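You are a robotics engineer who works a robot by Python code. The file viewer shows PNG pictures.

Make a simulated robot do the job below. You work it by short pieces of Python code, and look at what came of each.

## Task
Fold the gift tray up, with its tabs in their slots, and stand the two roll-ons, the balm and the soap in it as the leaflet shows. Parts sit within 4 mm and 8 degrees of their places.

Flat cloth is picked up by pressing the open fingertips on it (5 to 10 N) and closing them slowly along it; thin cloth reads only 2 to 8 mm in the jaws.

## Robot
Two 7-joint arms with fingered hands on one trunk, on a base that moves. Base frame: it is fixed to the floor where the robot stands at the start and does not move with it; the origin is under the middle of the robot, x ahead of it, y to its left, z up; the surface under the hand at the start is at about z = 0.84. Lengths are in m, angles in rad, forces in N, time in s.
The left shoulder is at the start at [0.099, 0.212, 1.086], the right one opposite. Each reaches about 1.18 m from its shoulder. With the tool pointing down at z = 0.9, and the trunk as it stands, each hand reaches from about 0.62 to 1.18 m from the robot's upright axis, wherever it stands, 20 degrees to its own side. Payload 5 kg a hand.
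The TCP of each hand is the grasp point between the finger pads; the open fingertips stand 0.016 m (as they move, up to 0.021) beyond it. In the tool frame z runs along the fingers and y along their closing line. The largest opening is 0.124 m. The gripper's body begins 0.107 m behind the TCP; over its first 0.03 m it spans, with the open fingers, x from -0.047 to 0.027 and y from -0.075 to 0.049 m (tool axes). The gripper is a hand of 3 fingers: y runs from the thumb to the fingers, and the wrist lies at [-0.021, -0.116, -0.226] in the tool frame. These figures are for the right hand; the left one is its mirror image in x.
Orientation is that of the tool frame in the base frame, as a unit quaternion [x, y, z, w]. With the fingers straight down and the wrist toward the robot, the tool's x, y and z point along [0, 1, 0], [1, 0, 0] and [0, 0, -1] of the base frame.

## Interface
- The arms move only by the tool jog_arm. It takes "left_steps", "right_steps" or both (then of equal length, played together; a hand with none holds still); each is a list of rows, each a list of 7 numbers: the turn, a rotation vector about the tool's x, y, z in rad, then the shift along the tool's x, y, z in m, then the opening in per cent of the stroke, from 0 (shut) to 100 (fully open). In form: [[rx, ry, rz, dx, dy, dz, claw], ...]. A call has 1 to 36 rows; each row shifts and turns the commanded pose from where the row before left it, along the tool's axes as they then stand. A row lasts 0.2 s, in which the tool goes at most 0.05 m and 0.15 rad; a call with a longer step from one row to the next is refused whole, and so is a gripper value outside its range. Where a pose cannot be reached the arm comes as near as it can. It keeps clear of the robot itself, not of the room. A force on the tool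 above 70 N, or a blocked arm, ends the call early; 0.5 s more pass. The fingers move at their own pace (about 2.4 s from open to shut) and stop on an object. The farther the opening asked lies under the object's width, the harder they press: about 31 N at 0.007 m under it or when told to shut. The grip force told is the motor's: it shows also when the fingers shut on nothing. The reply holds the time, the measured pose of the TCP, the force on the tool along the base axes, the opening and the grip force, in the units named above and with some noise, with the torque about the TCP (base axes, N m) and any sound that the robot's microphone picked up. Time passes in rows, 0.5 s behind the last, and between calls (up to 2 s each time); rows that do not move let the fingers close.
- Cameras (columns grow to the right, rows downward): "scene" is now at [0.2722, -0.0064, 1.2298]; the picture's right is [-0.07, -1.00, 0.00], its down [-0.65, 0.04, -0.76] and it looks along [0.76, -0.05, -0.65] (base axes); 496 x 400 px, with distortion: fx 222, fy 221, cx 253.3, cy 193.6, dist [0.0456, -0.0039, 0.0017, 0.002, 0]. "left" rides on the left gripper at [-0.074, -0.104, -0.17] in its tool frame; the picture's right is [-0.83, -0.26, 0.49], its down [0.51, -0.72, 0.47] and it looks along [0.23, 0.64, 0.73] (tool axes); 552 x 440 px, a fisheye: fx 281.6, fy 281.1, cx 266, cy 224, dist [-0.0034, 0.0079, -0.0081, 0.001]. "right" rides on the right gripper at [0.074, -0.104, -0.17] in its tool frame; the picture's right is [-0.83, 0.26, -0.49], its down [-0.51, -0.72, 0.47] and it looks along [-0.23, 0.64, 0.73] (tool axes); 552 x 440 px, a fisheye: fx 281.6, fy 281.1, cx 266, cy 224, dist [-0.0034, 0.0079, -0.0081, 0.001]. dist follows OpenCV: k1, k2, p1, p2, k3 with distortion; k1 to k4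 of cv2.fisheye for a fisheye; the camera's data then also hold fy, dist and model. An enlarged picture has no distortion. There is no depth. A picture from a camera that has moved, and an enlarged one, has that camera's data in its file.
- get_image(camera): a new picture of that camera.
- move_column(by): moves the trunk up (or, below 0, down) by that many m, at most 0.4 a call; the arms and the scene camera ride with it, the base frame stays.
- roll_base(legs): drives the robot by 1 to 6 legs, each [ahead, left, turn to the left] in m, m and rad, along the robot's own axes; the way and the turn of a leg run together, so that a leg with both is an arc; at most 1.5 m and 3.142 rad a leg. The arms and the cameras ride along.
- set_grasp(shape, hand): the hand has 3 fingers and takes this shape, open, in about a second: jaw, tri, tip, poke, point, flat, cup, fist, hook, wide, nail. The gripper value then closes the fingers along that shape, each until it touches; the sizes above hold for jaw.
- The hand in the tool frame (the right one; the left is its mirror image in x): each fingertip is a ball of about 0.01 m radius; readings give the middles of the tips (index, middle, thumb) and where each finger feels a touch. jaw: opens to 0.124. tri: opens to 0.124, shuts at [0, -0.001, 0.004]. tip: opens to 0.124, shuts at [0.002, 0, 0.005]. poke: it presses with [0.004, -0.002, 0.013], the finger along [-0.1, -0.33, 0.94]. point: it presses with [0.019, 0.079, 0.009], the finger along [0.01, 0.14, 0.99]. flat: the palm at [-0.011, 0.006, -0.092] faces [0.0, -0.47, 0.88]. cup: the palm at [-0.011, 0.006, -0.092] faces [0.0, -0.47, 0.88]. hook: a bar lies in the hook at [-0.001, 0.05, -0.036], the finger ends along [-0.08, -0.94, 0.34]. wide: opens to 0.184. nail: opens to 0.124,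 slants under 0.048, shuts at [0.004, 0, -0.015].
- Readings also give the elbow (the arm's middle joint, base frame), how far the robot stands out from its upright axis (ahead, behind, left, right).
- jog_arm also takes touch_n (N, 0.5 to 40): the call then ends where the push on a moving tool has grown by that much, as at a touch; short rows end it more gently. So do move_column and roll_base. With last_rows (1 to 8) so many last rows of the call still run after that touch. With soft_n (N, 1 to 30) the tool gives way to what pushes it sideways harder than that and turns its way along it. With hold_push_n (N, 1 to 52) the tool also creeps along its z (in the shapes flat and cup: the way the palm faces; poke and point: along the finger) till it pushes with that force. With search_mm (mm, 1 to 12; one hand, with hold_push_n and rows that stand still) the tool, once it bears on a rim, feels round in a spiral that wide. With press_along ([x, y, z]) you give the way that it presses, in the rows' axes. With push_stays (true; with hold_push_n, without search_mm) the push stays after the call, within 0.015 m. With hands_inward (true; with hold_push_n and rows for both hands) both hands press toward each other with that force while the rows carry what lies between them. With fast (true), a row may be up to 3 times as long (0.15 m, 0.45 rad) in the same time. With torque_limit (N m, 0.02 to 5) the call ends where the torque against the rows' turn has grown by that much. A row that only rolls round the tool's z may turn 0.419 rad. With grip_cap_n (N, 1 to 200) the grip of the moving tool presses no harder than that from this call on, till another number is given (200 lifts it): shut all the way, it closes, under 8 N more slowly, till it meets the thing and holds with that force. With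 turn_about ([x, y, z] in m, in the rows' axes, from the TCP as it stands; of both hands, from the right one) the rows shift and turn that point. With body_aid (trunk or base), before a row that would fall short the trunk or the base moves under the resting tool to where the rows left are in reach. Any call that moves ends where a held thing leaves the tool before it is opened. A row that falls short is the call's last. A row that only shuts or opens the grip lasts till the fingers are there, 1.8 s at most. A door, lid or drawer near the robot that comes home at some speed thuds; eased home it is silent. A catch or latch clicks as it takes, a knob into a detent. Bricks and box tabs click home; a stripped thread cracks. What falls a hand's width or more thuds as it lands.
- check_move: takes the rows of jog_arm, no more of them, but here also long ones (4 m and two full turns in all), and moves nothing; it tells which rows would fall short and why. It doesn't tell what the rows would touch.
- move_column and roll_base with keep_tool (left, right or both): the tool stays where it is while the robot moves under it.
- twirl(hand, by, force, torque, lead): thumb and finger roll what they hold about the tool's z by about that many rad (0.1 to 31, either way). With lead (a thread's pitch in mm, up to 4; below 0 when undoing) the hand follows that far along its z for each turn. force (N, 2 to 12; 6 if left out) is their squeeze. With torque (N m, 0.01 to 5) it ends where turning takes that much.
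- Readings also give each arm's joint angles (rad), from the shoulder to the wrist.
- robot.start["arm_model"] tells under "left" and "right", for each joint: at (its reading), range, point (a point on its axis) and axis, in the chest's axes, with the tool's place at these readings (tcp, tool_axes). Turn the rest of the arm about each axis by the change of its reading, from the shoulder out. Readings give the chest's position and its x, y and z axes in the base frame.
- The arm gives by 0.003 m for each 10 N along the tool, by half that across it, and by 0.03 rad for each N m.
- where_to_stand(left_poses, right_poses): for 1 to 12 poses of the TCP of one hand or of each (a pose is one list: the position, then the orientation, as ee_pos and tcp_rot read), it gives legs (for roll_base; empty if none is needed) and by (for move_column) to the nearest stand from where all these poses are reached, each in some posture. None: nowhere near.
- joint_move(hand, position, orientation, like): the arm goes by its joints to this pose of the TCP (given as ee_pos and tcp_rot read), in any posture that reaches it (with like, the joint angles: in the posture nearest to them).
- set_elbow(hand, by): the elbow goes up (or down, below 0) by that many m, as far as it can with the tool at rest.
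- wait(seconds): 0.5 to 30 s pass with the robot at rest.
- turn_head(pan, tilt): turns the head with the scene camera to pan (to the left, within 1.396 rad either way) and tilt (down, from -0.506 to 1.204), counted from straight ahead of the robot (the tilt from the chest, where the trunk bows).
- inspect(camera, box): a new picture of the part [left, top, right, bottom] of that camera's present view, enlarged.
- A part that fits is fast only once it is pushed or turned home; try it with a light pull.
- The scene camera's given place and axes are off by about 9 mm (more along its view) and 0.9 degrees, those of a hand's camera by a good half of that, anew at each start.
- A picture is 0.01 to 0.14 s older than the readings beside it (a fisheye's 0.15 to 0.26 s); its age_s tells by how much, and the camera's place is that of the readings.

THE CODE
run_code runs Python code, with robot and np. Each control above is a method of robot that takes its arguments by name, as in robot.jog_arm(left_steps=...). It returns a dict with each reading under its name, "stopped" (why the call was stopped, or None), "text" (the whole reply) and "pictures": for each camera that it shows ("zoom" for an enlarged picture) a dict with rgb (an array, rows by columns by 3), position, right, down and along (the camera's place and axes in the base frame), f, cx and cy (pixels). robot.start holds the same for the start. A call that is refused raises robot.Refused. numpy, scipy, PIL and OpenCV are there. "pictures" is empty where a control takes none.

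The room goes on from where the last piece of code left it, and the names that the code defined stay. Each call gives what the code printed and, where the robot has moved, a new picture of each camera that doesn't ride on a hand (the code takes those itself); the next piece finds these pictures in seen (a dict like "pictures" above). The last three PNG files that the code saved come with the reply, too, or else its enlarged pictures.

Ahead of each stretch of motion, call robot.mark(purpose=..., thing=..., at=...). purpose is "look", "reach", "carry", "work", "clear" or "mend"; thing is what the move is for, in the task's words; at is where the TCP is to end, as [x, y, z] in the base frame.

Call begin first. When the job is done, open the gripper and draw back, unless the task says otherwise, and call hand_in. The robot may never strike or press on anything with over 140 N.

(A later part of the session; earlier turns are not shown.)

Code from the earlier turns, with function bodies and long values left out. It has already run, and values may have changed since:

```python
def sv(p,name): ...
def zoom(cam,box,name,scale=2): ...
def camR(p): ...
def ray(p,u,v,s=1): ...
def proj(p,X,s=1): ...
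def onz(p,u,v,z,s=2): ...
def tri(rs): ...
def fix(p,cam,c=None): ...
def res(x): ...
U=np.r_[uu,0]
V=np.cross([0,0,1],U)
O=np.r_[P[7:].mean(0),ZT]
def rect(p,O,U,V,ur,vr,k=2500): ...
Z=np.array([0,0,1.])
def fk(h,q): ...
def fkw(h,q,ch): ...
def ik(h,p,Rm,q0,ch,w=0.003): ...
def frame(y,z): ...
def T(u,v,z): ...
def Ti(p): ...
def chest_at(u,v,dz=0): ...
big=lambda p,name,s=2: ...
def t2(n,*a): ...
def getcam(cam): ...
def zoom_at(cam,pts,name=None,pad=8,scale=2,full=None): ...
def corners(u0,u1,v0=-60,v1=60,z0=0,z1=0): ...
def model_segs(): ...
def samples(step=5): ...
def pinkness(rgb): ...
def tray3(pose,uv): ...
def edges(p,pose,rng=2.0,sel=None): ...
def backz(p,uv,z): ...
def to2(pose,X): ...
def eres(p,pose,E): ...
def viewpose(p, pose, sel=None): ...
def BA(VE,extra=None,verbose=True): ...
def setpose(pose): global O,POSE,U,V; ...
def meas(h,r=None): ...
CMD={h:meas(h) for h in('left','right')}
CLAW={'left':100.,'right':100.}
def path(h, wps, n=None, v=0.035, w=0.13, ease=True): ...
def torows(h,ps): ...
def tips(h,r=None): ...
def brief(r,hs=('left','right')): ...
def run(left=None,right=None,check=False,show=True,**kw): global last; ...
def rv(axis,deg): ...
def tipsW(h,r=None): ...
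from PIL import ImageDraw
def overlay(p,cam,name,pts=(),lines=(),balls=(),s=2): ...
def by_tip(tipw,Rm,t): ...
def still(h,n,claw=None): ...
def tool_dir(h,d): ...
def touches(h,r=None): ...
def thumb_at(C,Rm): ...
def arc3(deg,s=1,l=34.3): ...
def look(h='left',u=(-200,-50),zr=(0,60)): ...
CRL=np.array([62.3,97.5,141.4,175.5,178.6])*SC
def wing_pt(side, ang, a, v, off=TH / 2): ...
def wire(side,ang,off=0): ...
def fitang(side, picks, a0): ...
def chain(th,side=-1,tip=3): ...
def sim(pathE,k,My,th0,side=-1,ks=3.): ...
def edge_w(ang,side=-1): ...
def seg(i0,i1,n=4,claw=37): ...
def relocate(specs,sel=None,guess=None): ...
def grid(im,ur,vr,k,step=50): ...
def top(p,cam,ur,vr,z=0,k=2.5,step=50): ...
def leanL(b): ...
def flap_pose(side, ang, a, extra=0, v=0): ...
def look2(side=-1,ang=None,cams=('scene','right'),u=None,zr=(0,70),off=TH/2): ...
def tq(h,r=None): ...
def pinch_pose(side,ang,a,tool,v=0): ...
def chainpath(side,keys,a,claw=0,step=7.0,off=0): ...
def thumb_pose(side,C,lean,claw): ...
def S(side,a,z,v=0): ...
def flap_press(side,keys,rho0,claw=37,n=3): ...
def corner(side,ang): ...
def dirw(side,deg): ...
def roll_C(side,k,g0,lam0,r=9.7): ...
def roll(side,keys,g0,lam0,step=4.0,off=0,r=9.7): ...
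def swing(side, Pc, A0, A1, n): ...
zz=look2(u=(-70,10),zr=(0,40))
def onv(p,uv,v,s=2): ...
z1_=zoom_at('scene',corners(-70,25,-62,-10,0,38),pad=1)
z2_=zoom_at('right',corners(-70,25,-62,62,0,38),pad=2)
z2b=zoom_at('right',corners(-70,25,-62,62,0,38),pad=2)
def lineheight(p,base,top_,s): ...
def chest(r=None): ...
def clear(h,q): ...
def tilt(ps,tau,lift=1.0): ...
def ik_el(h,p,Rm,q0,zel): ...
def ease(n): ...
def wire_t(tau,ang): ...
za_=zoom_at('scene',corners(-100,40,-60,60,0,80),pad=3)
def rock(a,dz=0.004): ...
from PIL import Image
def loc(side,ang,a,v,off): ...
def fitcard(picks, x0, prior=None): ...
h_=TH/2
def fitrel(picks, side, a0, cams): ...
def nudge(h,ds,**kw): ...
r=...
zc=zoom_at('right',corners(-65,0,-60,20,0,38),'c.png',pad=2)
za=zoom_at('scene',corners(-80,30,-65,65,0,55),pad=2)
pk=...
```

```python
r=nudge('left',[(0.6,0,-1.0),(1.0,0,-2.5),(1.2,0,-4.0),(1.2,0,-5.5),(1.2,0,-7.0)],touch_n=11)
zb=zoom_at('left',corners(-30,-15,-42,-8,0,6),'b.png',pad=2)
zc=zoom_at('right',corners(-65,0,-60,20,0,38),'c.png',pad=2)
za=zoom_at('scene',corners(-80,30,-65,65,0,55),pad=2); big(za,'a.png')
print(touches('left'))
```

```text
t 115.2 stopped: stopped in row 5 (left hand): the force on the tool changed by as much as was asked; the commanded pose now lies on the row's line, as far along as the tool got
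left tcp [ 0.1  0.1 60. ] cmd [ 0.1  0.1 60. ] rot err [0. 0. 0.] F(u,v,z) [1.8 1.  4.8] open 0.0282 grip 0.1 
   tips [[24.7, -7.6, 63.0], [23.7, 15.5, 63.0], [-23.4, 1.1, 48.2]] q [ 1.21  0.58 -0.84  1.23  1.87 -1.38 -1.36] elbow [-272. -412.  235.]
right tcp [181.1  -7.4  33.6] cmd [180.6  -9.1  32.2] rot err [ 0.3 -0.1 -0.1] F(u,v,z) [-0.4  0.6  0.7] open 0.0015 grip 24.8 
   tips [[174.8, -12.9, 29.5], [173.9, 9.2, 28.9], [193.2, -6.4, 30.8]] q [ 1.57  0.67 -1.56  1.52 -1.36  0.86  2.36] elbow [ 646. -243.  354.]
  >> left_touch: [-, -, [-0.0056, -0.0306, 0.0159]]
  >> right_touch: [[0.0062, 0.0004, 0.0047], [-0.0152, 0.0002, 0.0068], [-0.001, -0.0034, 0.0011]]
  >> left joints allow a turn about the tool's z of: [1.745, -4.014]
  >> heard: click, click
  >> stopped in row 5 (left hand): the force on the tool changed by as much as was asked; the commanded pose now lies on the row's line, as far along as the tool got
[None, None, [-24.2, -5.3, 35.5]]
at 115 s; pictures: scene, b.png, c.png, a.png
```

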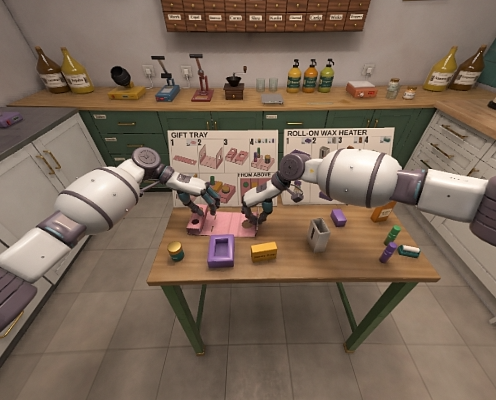

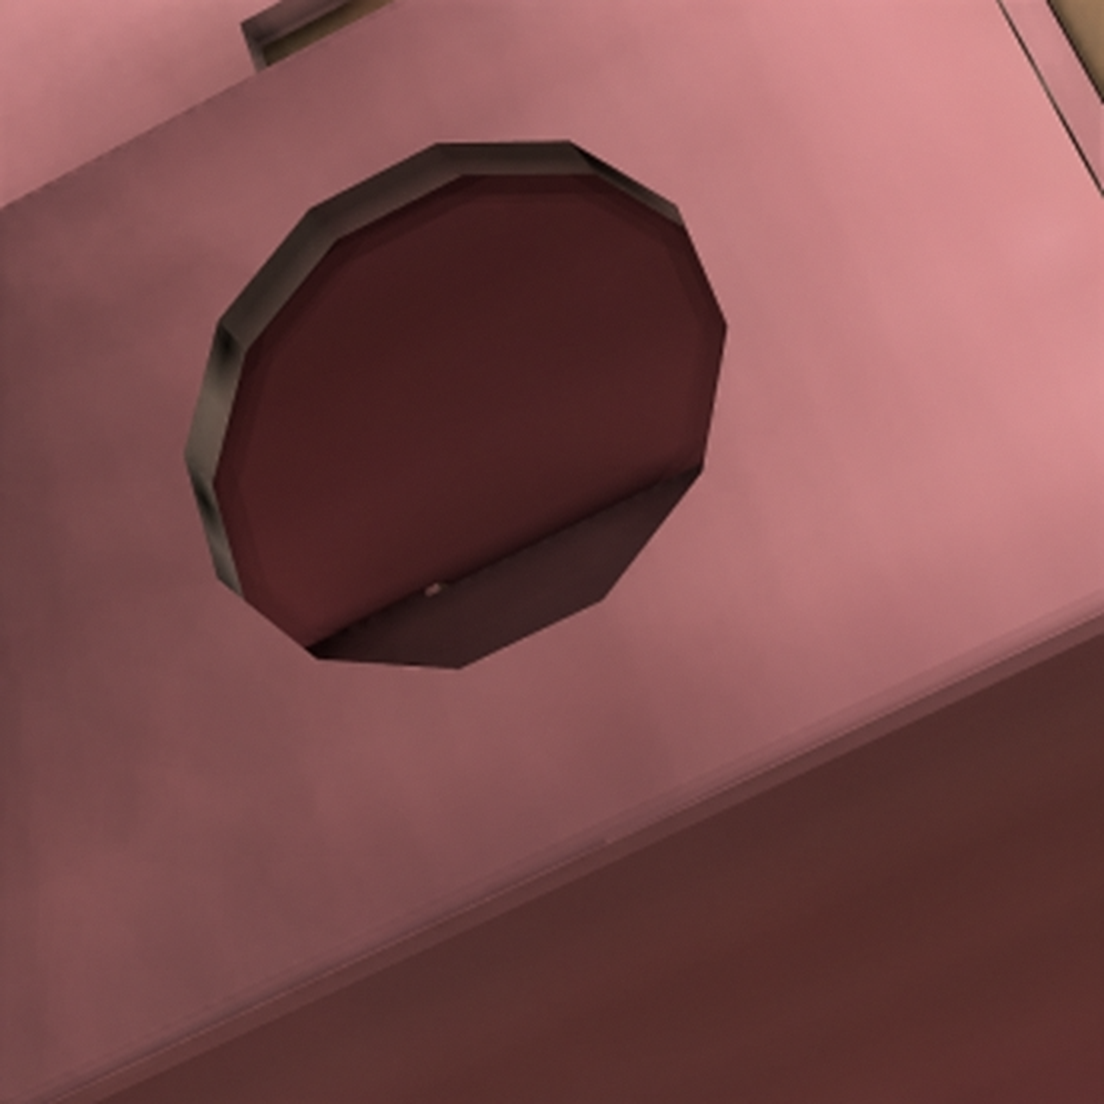

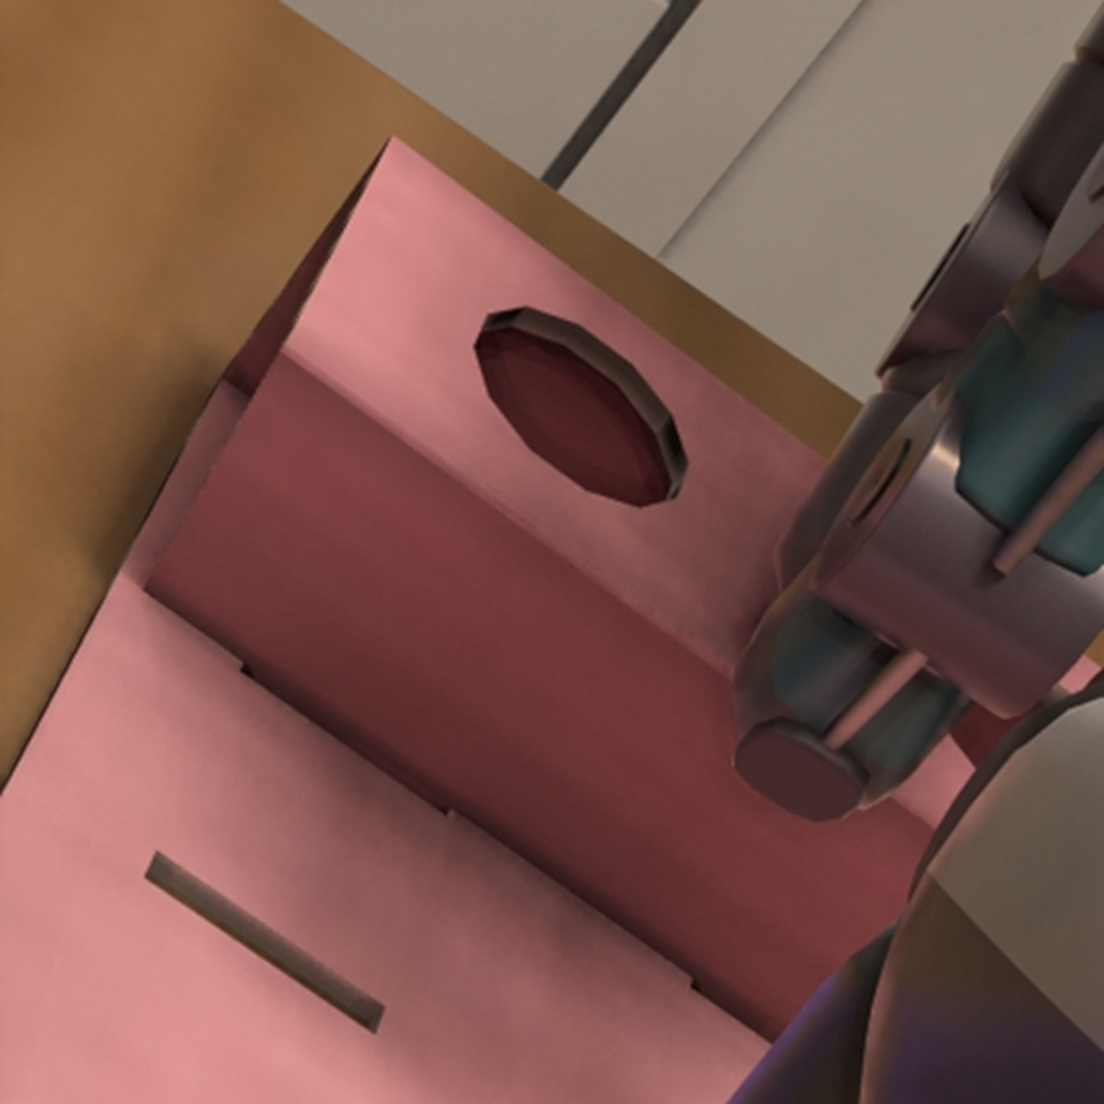

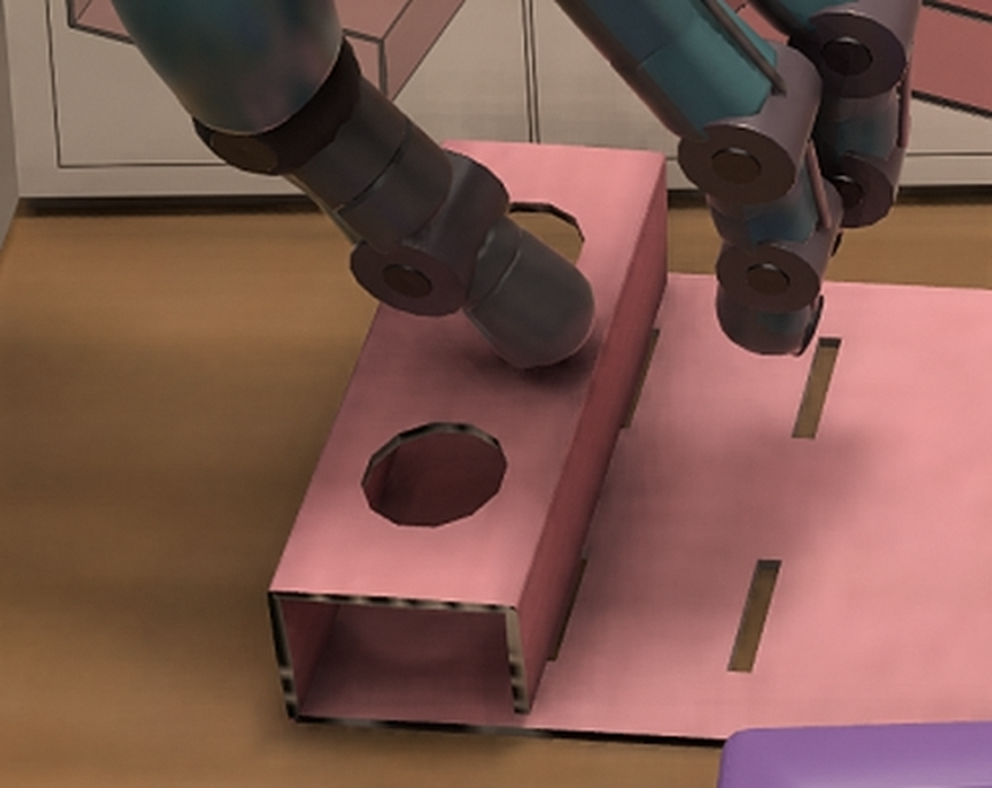

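```python
pk=[(za,'scene',(269,592),-1,CRL[1],-59.7,-h_),(za,'scene',(517,607),-1,CRL[2],-59.7,-h_),(za,'scene',(530,712),-1,CRL[3],-56.8,-h_),(za,'scene',(666,152),-1,CRL[2],59.7,-h_),(za,'scene',(293,716),-1,CRL[0],-59.7,0),(za,'scene',(755,616),1,18.8,-30,h_),(za,'scene',(817,388),1,18.8,30,h_),
(zc,'right',(393,134),-1,CRL[1],-59.7,-h_),(zc,'right',(281,346),-1,CRL[2],-59.7,-h_),(zc,'right',(144,588),-1,CRL[3],-56.8,-h_),(zc,'right',(266,942),1,18.8,-30,h_),(zc,'right',(224,378),-1,CRL[0],-59.7,h_)]
xa=fitrel(pk,-1,[90,90,90],['scene','right'])
for n in ('kp','KR','KP','keys','pre'):
    if n in globals(): print(n,globals()[n] if len(str(globals()[n]))<800 else 'long')
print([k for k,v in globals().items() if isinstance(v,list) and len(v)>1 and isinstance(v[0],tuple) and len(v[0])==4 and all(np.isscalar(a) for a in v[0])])
```

```text
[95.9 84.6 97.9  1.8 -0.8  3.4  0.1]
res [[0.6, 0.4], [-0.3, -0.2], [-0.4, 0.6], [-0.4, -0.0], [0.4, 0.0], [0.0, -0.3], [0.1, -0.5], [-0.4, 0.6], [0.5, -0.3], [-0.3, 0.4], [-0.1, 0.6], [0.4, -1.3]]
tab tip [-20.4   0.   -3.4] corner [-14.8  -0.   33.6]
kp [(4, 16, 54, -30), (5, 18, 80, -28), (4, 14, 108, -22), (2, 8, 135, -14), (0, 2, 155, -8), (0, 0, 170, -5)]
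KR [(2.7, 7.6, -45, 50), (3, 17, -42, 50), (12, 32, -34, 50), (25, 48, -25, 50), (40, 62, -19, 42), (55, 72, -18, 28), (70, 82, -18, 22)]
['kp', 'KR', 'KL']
at 115 s; pictures: none, as the robot has not moved
```

```python
robot.mark(purpose='work',thing='left tube, squared up',at=[float(a) for a in meas('left')[0]-U*0.004])
r=nudge('left',[(0,0,0),(-1.3,0,0),(-2.6,0,0),(-3.8,0,0),(-3.8,0,0),(-3.8,0,0)],hold_push_n=11,press_along=tool_dir('left',-Z))
za=zoom_at('scene',corners(-80,30,-65,65,0,55),pad=2); big(za,'a.png')
print(touches('left'),r['text'][-600:])
```

```text
t 116.7 stopped: None
left tcp [-3.8 -0.1 58.5] cmd [-3.8 -0.1 58.5] rot err [0. 0. 0.] F(u,v,z) [ 3.4  0.8 10.6] open 0.0281 grip 0.0 
   tips [[20.8, -7.9, 61.5], [19.8, 15.2, 61.5], [-25.4, -0.7, 48.6]] q [ 1.21  0.58 -0.84  1.22  1.87 -1.38 -1.37] elbow [-275. -412.  231.]
right tcp [181.2  -7.7  33.5] cmd [180.6  -9.1  32.2] rot err [ 0.4 -0.1 -0.1] F(u,v,z) [-1.4  0.9  0.8] open 0.0015 grip 25.2 
   tips [[174.8, -13.2, 29.5], [173.9, 8.9, 28.8], [193.2, -6.7, 30.7]] q [ 1.57  0.67 -1.56  1.52 -1.36  0.86  2.36] elbow [ 646. -242.  353.]
  >> left_mean force: [-0.91, -2.35, 10.06]
  >> left_touch: [-, -, [-0.0054, -0.0268, 0.0165]]
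  >> right_mean force: [1.04, 0.66, 0.57]
  >> right_touch: [[0.006, 0.0003, 0.0049], [-0.0163, 0.0004, 0.0067], [-0.0014, -0.0042, 0.0009]]
  >> left joints allow a turn about the tool's z of: [1.745, -4.014]
[None, None, [-24.3, -5.4, 34.6]]  0.0047], [-0.0008, -0.0121, 0.0027]]
right_touch: [[0.006, 0.0003, 0.0049], [-0.0163, 0.0004, 0.0067], [-0.0014, -0.0042, 0.0009]]
right_joint angles: [1.573, 0.668, -1.555, 1.52, -1.365, 0.86, 2.36]
right_elbow: [0.3157, -0.2535, 1.1964]
left joints allow a turn about the tool's z of: [1.745, -4.014]
trunk travel left (down, up): [-0.506, 0.057]
robot x, y, heading: [0.0606, 0.3387, -0.318]
stands out: [0.853, 0.26, 0.546, 0.562]
chest position: [0.0859, 0.3274, 1.326]
chest axes: [[0.9013, -0.2944, -0.3177], [0.3106, 0.9505, 0.0003], [0.3019, -0.099, 0.9482]]
head pan, tilt: [-0.068, 0.703]
at 117 s; pictures: scene, a.png
```

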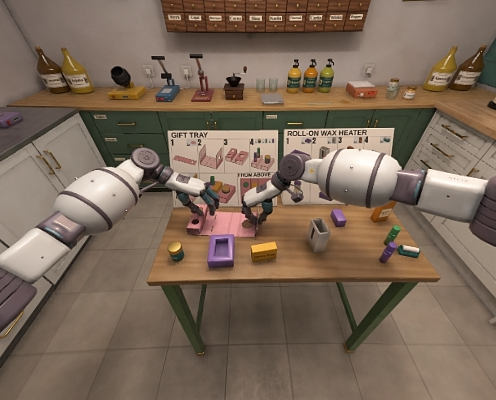

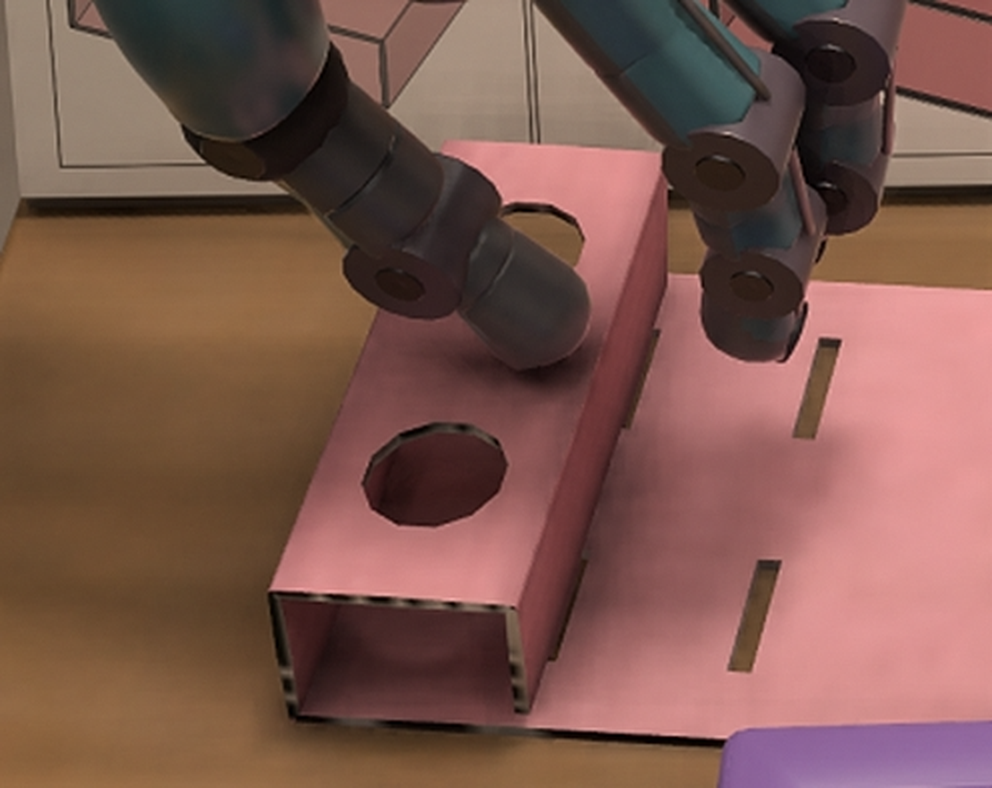

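```python
r=nudge('left',[(-1.6,0,0),(-3.2,0,0),(-4.8,0,0),(-6.4,0,0),(-6.4,0,0),(-6.4,0,0)],hold_push_n=14,press_along=tool_dir('left',-Z))
za=zoom_at('scene',corners(-80,30,-65,65,0,55),pad=2); big(za,'a.png')
print(touches('left')); F=np.array(r['left_mean force']); print(F@U,F@V,F[2]); F=np.array(r['right_mean force']); print(F@U,F@V,F[2])
```

```text
t 118.4 stopped: None
left tcp [-5.8 -0.1 57.4] cmd [-5.8 -0.1 57.4] rot err [0. 0. 0.] F(u,v,z) [ 9.1  0.3 15.2] open 0.0295 grip 0.1 
   tips [[18.8, -7.8, 60.6], [17.8, 15.3, 60.5], [-25.7, 0.7, 48.6]] q [ 1.2   0.58 -0.83  1.21  1.88 -1.39 -1.38] elbow [-273. -412.  232.]
right tcp [181.5  -9.   32.8] cmd [180.6  -9.1  32.2] rot err [ 0.4 -0.1 -0.1] F(u,v,z) [-3.8  0.4 -0.6] open 0.0015 grip 24.6 
   tips [[173.8, -14.9, 28.9], [174.2, 7.6, 28.1], [193.5, -8.0, 30.0]] q [ 1.57  0.67 -1.56  1.52 -1.36  0.86  2.36] elbow [ 643. -243.  350.]
  >> left_mean force: [-2.87, -8.04, 13.32]
  >> left_touch: [-, -, [-0.0048, -0.0243, 0.0151]]
  >> right_mean force: [1.96, 3.29, 0.0]
  >> right_touch: [[0.0056, 0.0002, 0.0064], [-0.0157, -0.0008, 0.0059], [-0.0006, -0.004, 0.0014]]
  >> left joints allow a turn about the tool's z of: [1.745, -4.014]
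[None, None, [-24.2, -4.8, 35.5]]
8.485366644989787 0.9365110250791326 13.32
-3.815919730558542 0.32319747822967887 0.0
at 118 s; pictures: scene, a.png
```

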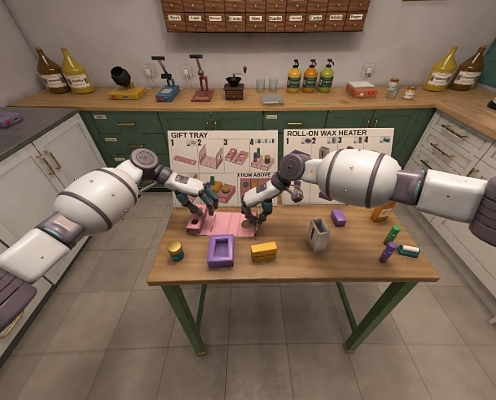

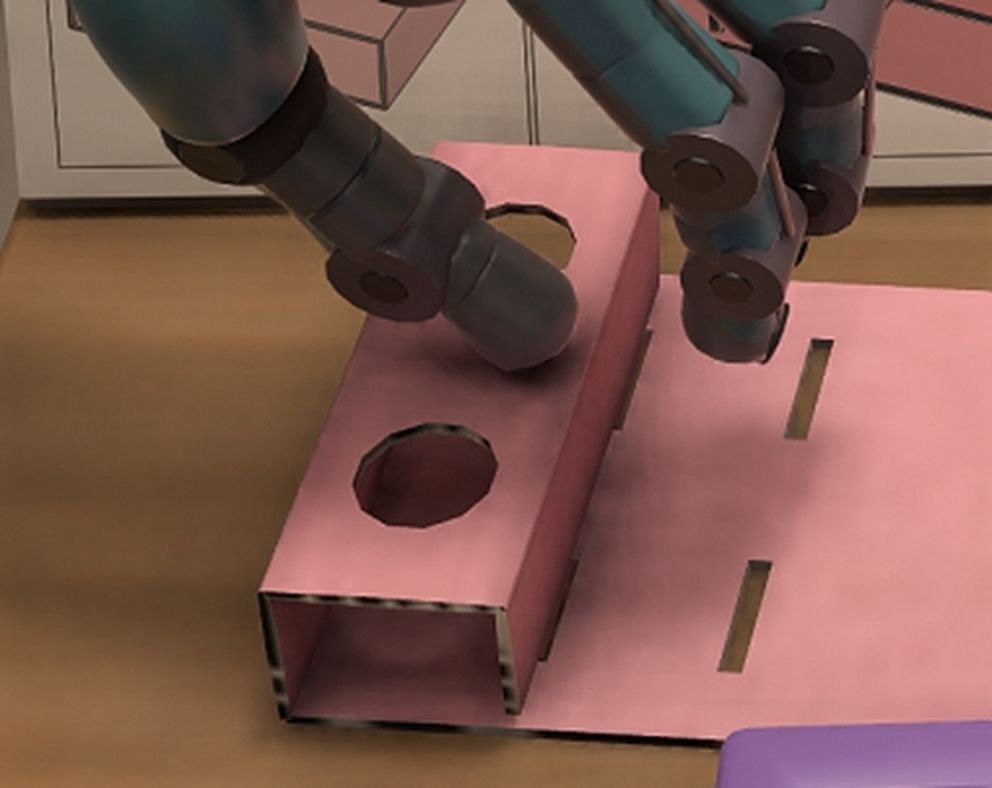

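```python
pics={}
def scan(n,v,d=0):
    if isinstance(v,dict):
        if 'rgb' in v and 'position' in v: pics[n]=v
        elif d<2:
            for k,x in v.items(): scan(f'{n}[{k}]',x,d+1)
    elif isinstance(v,(list,tuple)) and d<2 and len(v)<40:
        for i,x in enumerate(v): scan(f'{n}[{i}]',x,d+1)
for n,v in list(globals().items()):
    if n not in('pics','__builtins__'): scan(n,v)
seenid=set(); ks=[]
for k,p in pics.items():
    if id(p['rgb']) in seenid: continue
    seenid.add(id(p['rgb'])); ks.append(k)
print(len(ks),ks)
W=200; cols=8; im=Image.new('RGB',(W*cols,W*((len(ks)+cols-1)//cols)))
d=ImageDraw.Draw(im)
for i,k in enumerate(ks):
    t=Image.fromarray(np.asarray(pics[k]['rgb']).astype(np.uint8)); t.thumbnail((W,W)); im.paste(t,((i%cols)*W,(i//cols)*W)); d.text(((i%cols)*W+2,(i//cols)*W+2),k,fill=(0,255,0))
im.save('sheet.png')
```

```text
60 ['seen[scene]', 'z1', 'z2', 'z3', 'z4', 'L', 'R', 'zl', 'zr', 'zs', 'z', 'za', 'zb', 'zc', 'S0', 'st[pictures][scene]', 'st[pictures][right]', 'st[pictures][left]', 'zA', 'zB', 'views[3][1]', 'views[4][1]', 'views[5][1]', 'views[6][1]', 'views[7][1]', 'views[8][1]', 'views[9][1]', 'views[10][1]', 'views[11][1]', 'VE[12][1]', 'VE[13][1]', 'VE[14][1]', 'VE[15][1]', 'VE[16][1]', 'VE[17][1]', 'VE[18][1]', 'zt', 'zt2', 'zs_', 'zc_', 'zz[0]', 'zz[1]', 'ps_[scene]', 'ps_[left]', 'ps_[right]', 'Ls', 'Ss', 'za_', 'zz0[0]', 'zz0[1]', 'pb', 'z1_', 'z2_', 'z2b', 'S1', 'zb_', 'pr2', 'pk[0][0]', 'zc2', 'za2']
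at 118 s; pictures: sheet.png
```

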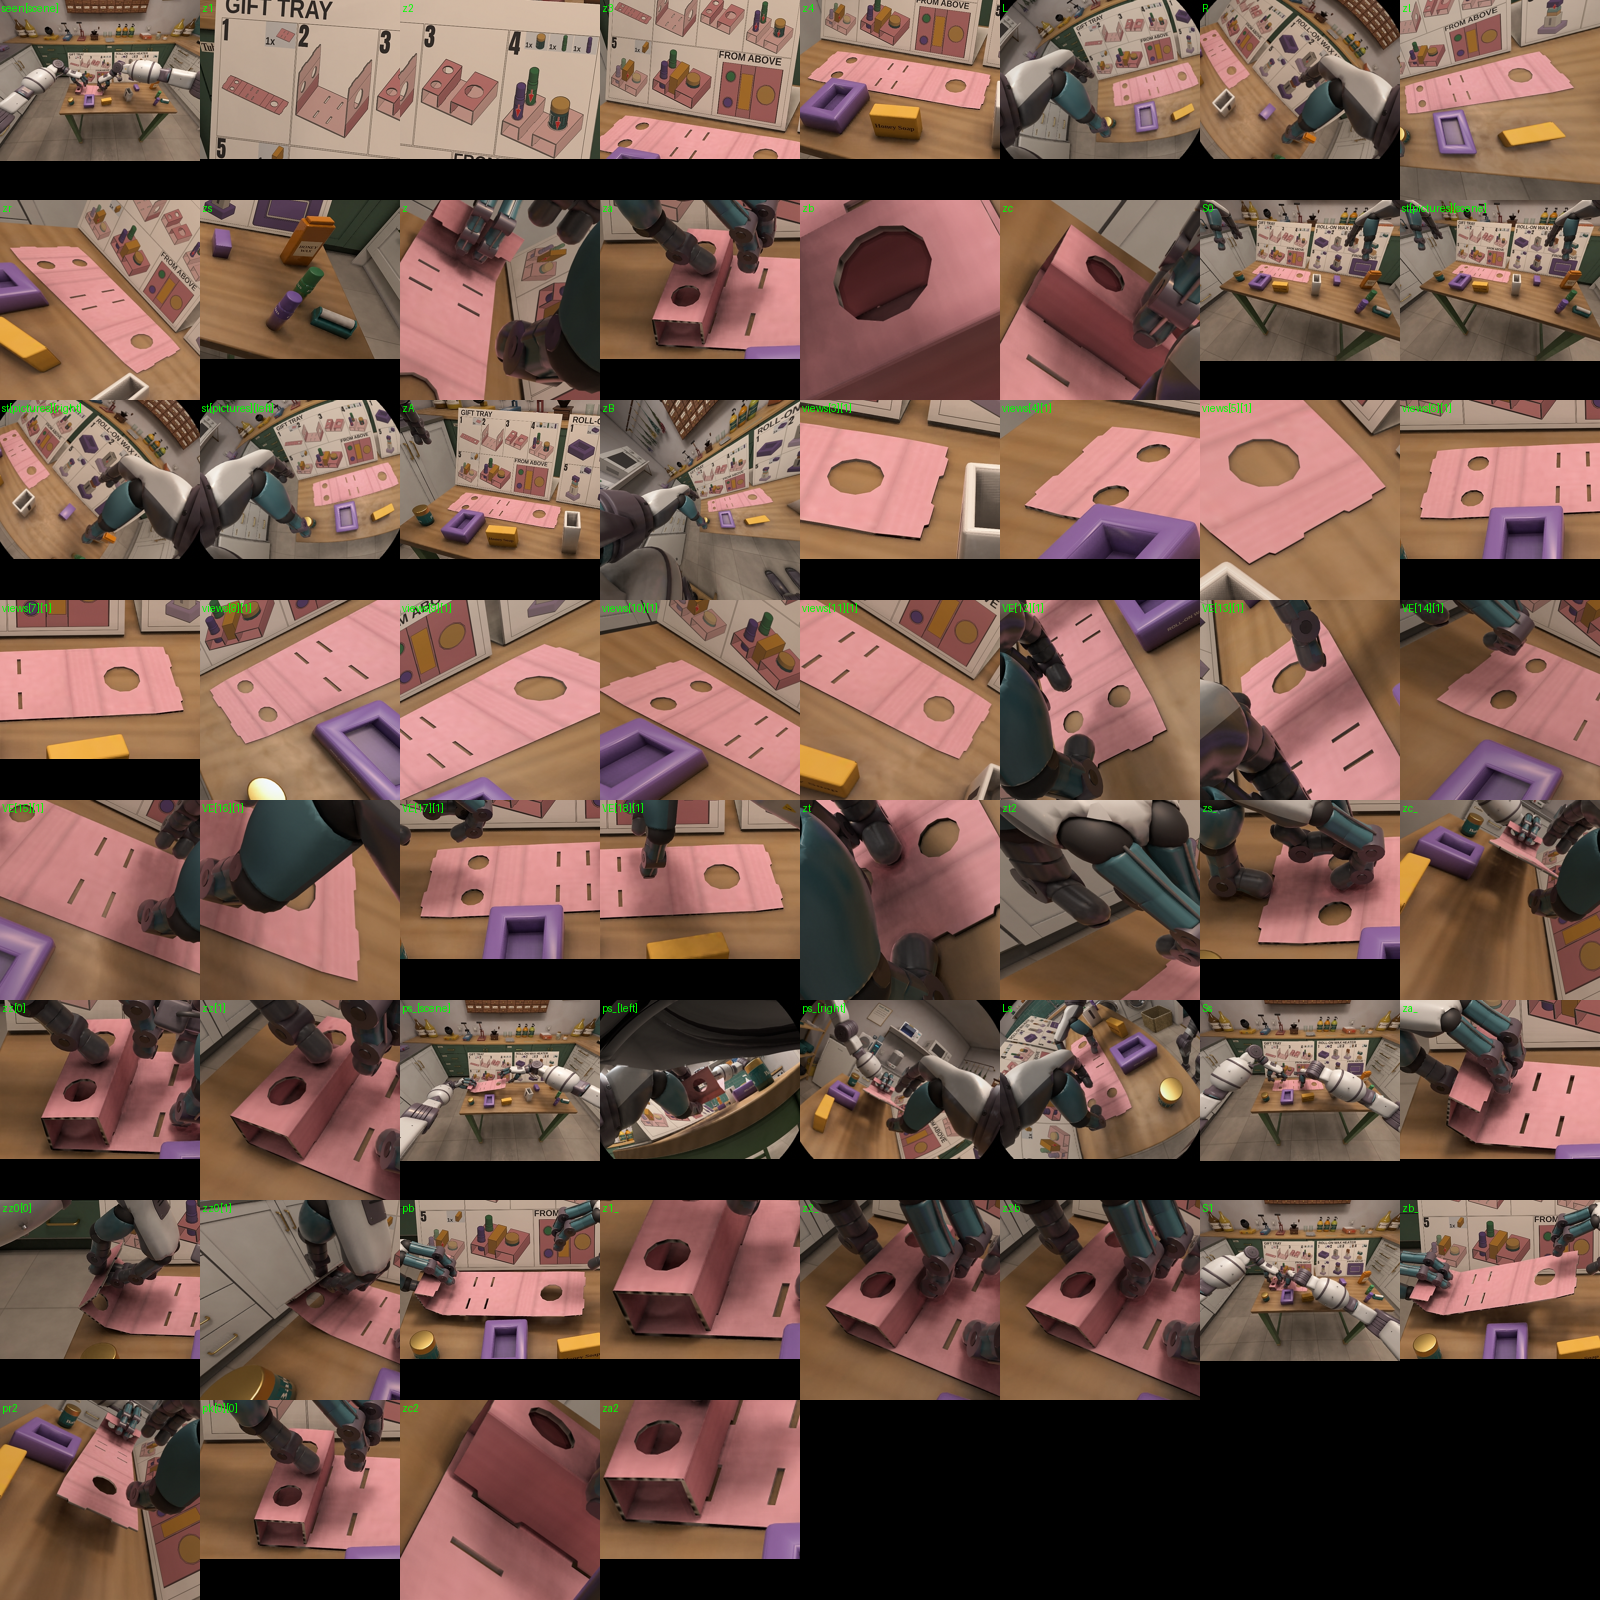

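```python
zn=zoom_at('scene',corners(-66,-10,-62,-55,0,38),pad=1); big(zn,'a.png')
big(z1_,'b.png'); big(za_,'c.png')
print(Ti(zn['position']).round(),Ti(z1_['position']).round(),Ti(zz[0]['position']).round())
```

```text
[ 209. -543.  641.] [ 202. -492.  521.] [ 201. -492.  521.]
at 118 s; pictures: a.png, b.png, c.png
```

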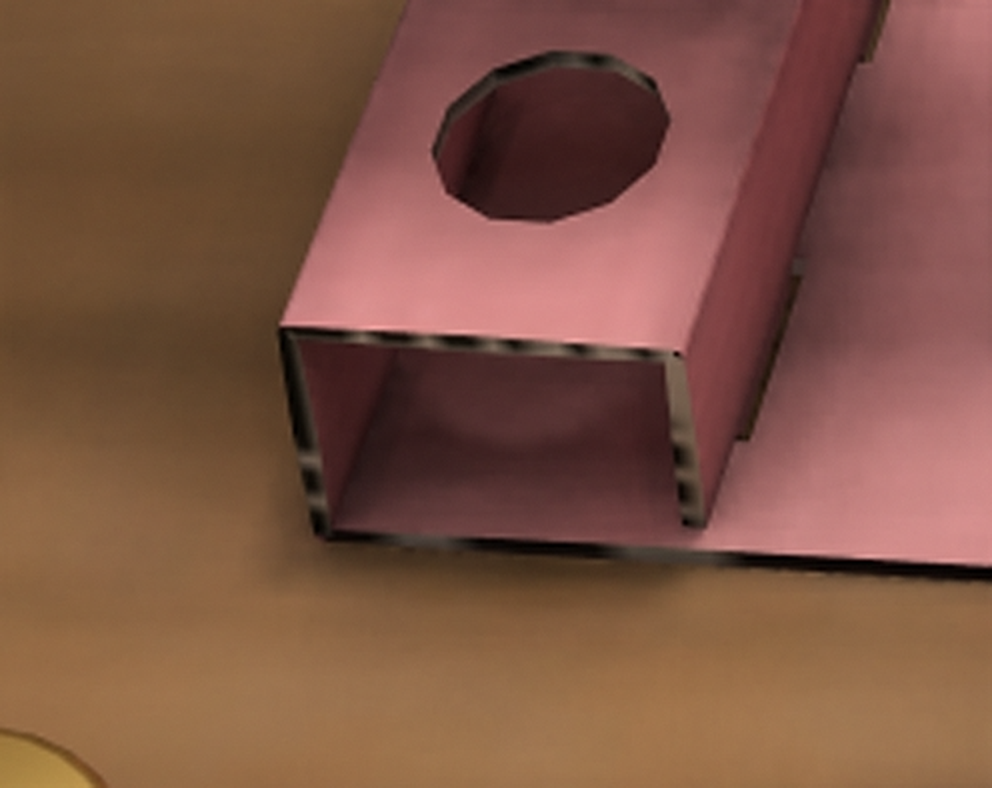

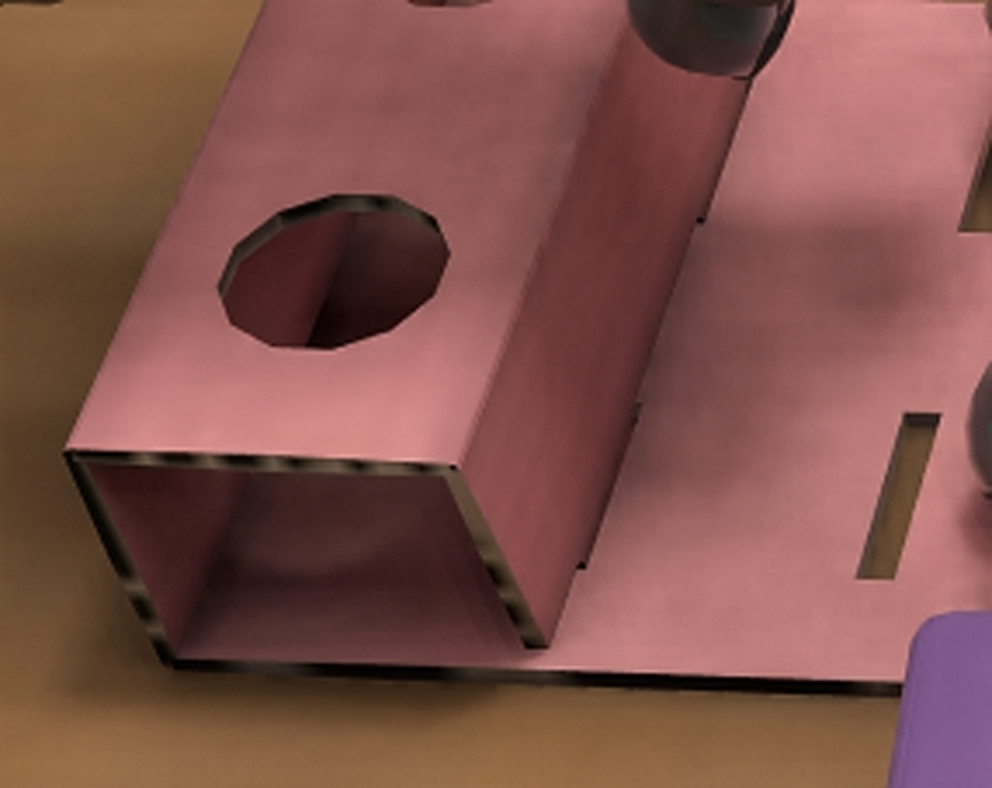

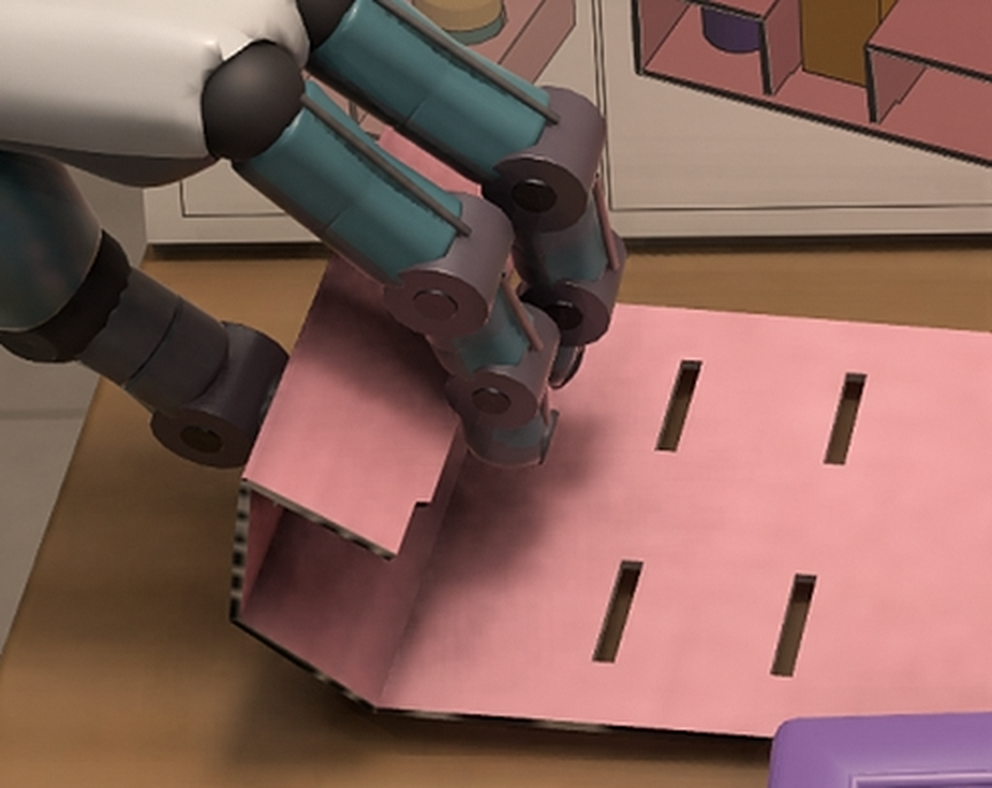

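```python
for nm,p,pts in (('now',zn,[(321,535),(286,332),(674,356),(694,527)]),('first',z1_,[(172,664),(74,457),(451,470),(537,647)])):
    q=fix(p,'scene'); v0=Ti(onz(q,*pts[0],O[2]-0.00115))[1]
    P=[onv(q,uv,v0+dv) for uv,dv in zip(pts,(0,0,0,2.9))]
    print(nm,round(v0,1),np.round(P,1).tolist())
    print(' wall lean in',np.degrees(np.arctan2(P[1][0]-P[0][0],P[1][2]-P[0][2])).round(1),'flap lean in',np.degrees(np.arctan2(P[2][0]-P[3][0],P[2][2]-P[3][2])).round(1),'top',np.linalg.norm(P[2]-P[1]).round(1),'wall',np.linalg.norm(P[1]-P[0]).round(1))
```

```text
now -61.7 [[-62.3, -61.7, -1.1], [-59.3, -61.7, 34.8], [-15.3, -61.7, 34.5], [-19.2, -58.8, 0.6]]
 wall lean in 4.8 flap lean in 6.5 top 44.0 wall 36.1
first -68.7 [[-68.2, -68.7, -1.1], [-71.5, -68.7, 34.4], [-27.0, -68.7, 35.7], [-24.1, -65.8, 2.3]]
 wall lean in -5.2 flap lean in -4.9 top 44.5 wall 35.7
at 118 s; pictures: none, as the robot has not moved
```

```python
pm,Rm=meas('left'); CMD['left']=(pm-U*0.0045-Z*0.004,Rm)
p0=CMD['left'][0]
hold=thumb_pose(-1,T(-50,0,53),-37,0)
ps=[(p0+U*0.004+Z*0.003,Rm,23),(p0+U*0.004+Z*0.009,Rm,23)]
sv=(CMD['left'],CLAW['left']); CMD['left']=ps[-1][:2]
ps+=path('left',[thumb_pose(-1,T(-40,0,56),-28,9),hold],n=5)
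CMD['left']=sv[0]
robot.mark(purpose='reach',thing='top of the left tube, to hold the gift tray down',at=[float(a) for a in hold[0]])
r=run(left=ps,grip_cap_n=15)
r=run(left=still('left',5),hold_push_n=16,press_along=tool_dir('left',-Z),push_stays=True)
print(touches('left'))
za=zoom_at('scene',corners(-80,210,-65,65,0,55),pad=2); overlay(za,'scene','a.png',lines=wire(1,(3,4.7,67.7),0))
```

```text
t 120.4 stopped: None
left tcp [-43.1  -1.2  61.9] cmd [-43.3  -0.   62.4] rot err [0.2 0.2 0. ] F(u,v,z) [-0.8  0.1  1.4] open 0.0116 grip 0.0 
   tips [[-34.2, -9.5, 65.3], [-31.9, 13.6, 65.9], [-48.1, -1.7, 59.1]] q [ 1.14  0.54 -0.68  1.    2.11 -1.53 -1.58] elbow [-257. -421.  209.]
right tcp [182.2  -8.7  32.8] cmd [180.6  -9.1  32.2] rot err [ 0.4 -0.1 -0.1] F(u,v,z) [0.  0.  0.5] open 0.0013 grip 25.3 
   tips [[176.3, -15.0, 28.7], [174.9, 7.9, 28.1], [194.3, -7.7, 30.0]] q [ 1.57  0.67 -1.56  1.52 -1.36  0.86  2.36] elbow [ 647. -240.  352.]
  >> right_touch: [[0.0067, -0.0008, 0.0046], [-0.0153, 0.0003, 0.0051], [-0.0006, -0.004, 0.0008]]
  >> left joints allow a turn about the tool's z of: [1.396, -4.363]
t 121.9 stopped: None
left tcp [-42.9  -0.   52.1] cmd [-42.9  -0.   52.1] rot err [0. 0. 0.] F(u,v,z) [-1.  -0.6 12.6] open 0.0 grip 15.3 
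   tips [[-31.2, -9.2, 53.2], [-36.9, 16.1, 51.4], [-43.7, -0.3, 50.7]] q [ 1.14  0.53 -0.68  0.97  2.1  -1.54 -1.6 ] elbow [-255. -417.  207.]
right tcp [181.8  -8.2  33. ] cmd [180.6  -9.1  32.2] rot err [ 0.4 -0.1 -0.1] F(u,v,z) [ 0.3  0.6 -0.1] open 0.0013 grip 24.8 
   tips [[176.0, -14.5, 28.9], [174.6, 8.4, 28.3], [193.9, -7.2, 30.2]] q [ 1.57  0.67 -1.56  1.52 -1.36  0.86  2.36] elbow [ 644. -243.  351.]
  >> left_mean force: [-0.66, 1.17, 6.48]
  >> left_still pressing with: 16
  >> left_touch: [-, -, [-0.0035, 0.0001, 0.0097]]
  >> right_mean force: [0.62, -0.29, 0.52]
  >> right_touch: [[0.0058, 0.0, 0.0046], [-0.0157, -0.0007, 0.0051], [-0.0011, -0.0043, 0.0011]]
  >> left joints allow a turn about the tool's z of: [1.396, -4.363]
[None, None, [-37.0, -3.6, 44.4]]
at 122 s; pictures: scene, a.png
```

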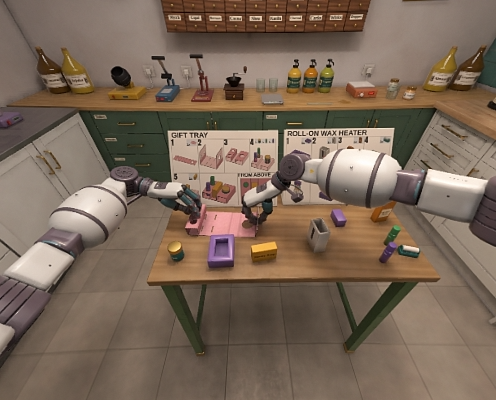

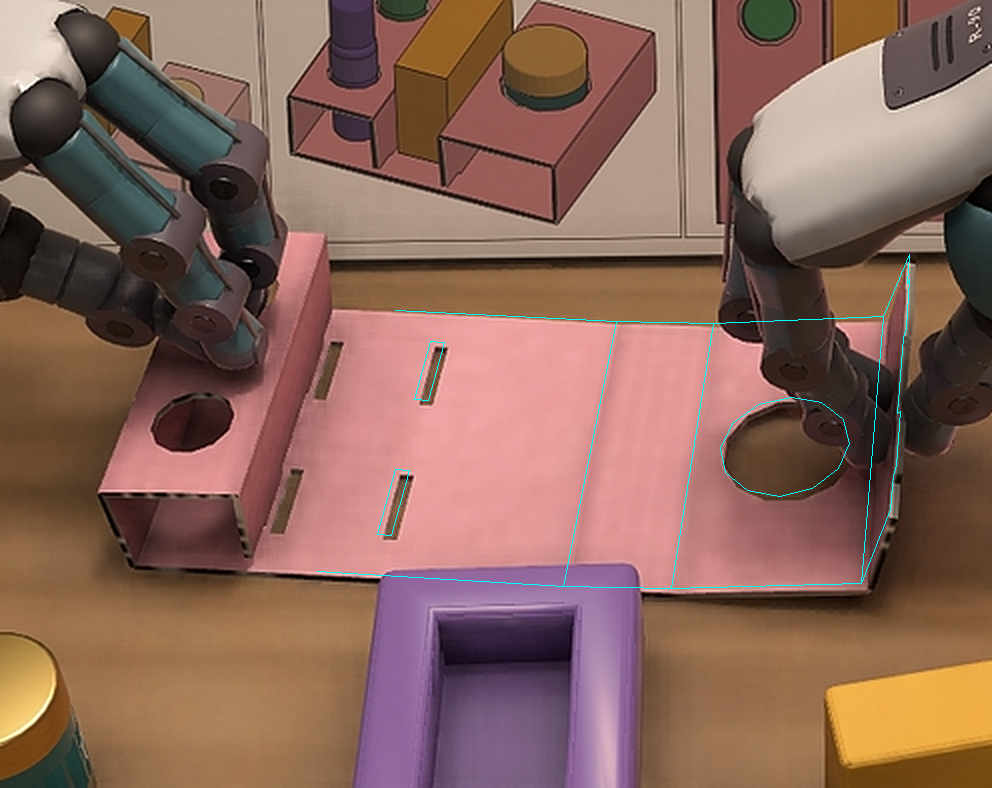

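```python
im=Image.new('RGB',(1104*2,1104))
for i,p in enumerate((z2_,z2b)):
    im.paste(Image.fromarray(np.asarray(p['rgb']).astype(np.uint8)).resize((1104,1104),Image.LANCZOS),(1104*i,0))
im.resize((1656,828)).save('b.png')
big(zz[0],'c.png')
zn=zoom_at('scene',corners(-70,0,-62,-20,0,38),pad=1); big(zn,'a.png')
```

```text
at 122 s; pictures: b.png, c.png, a.png
```

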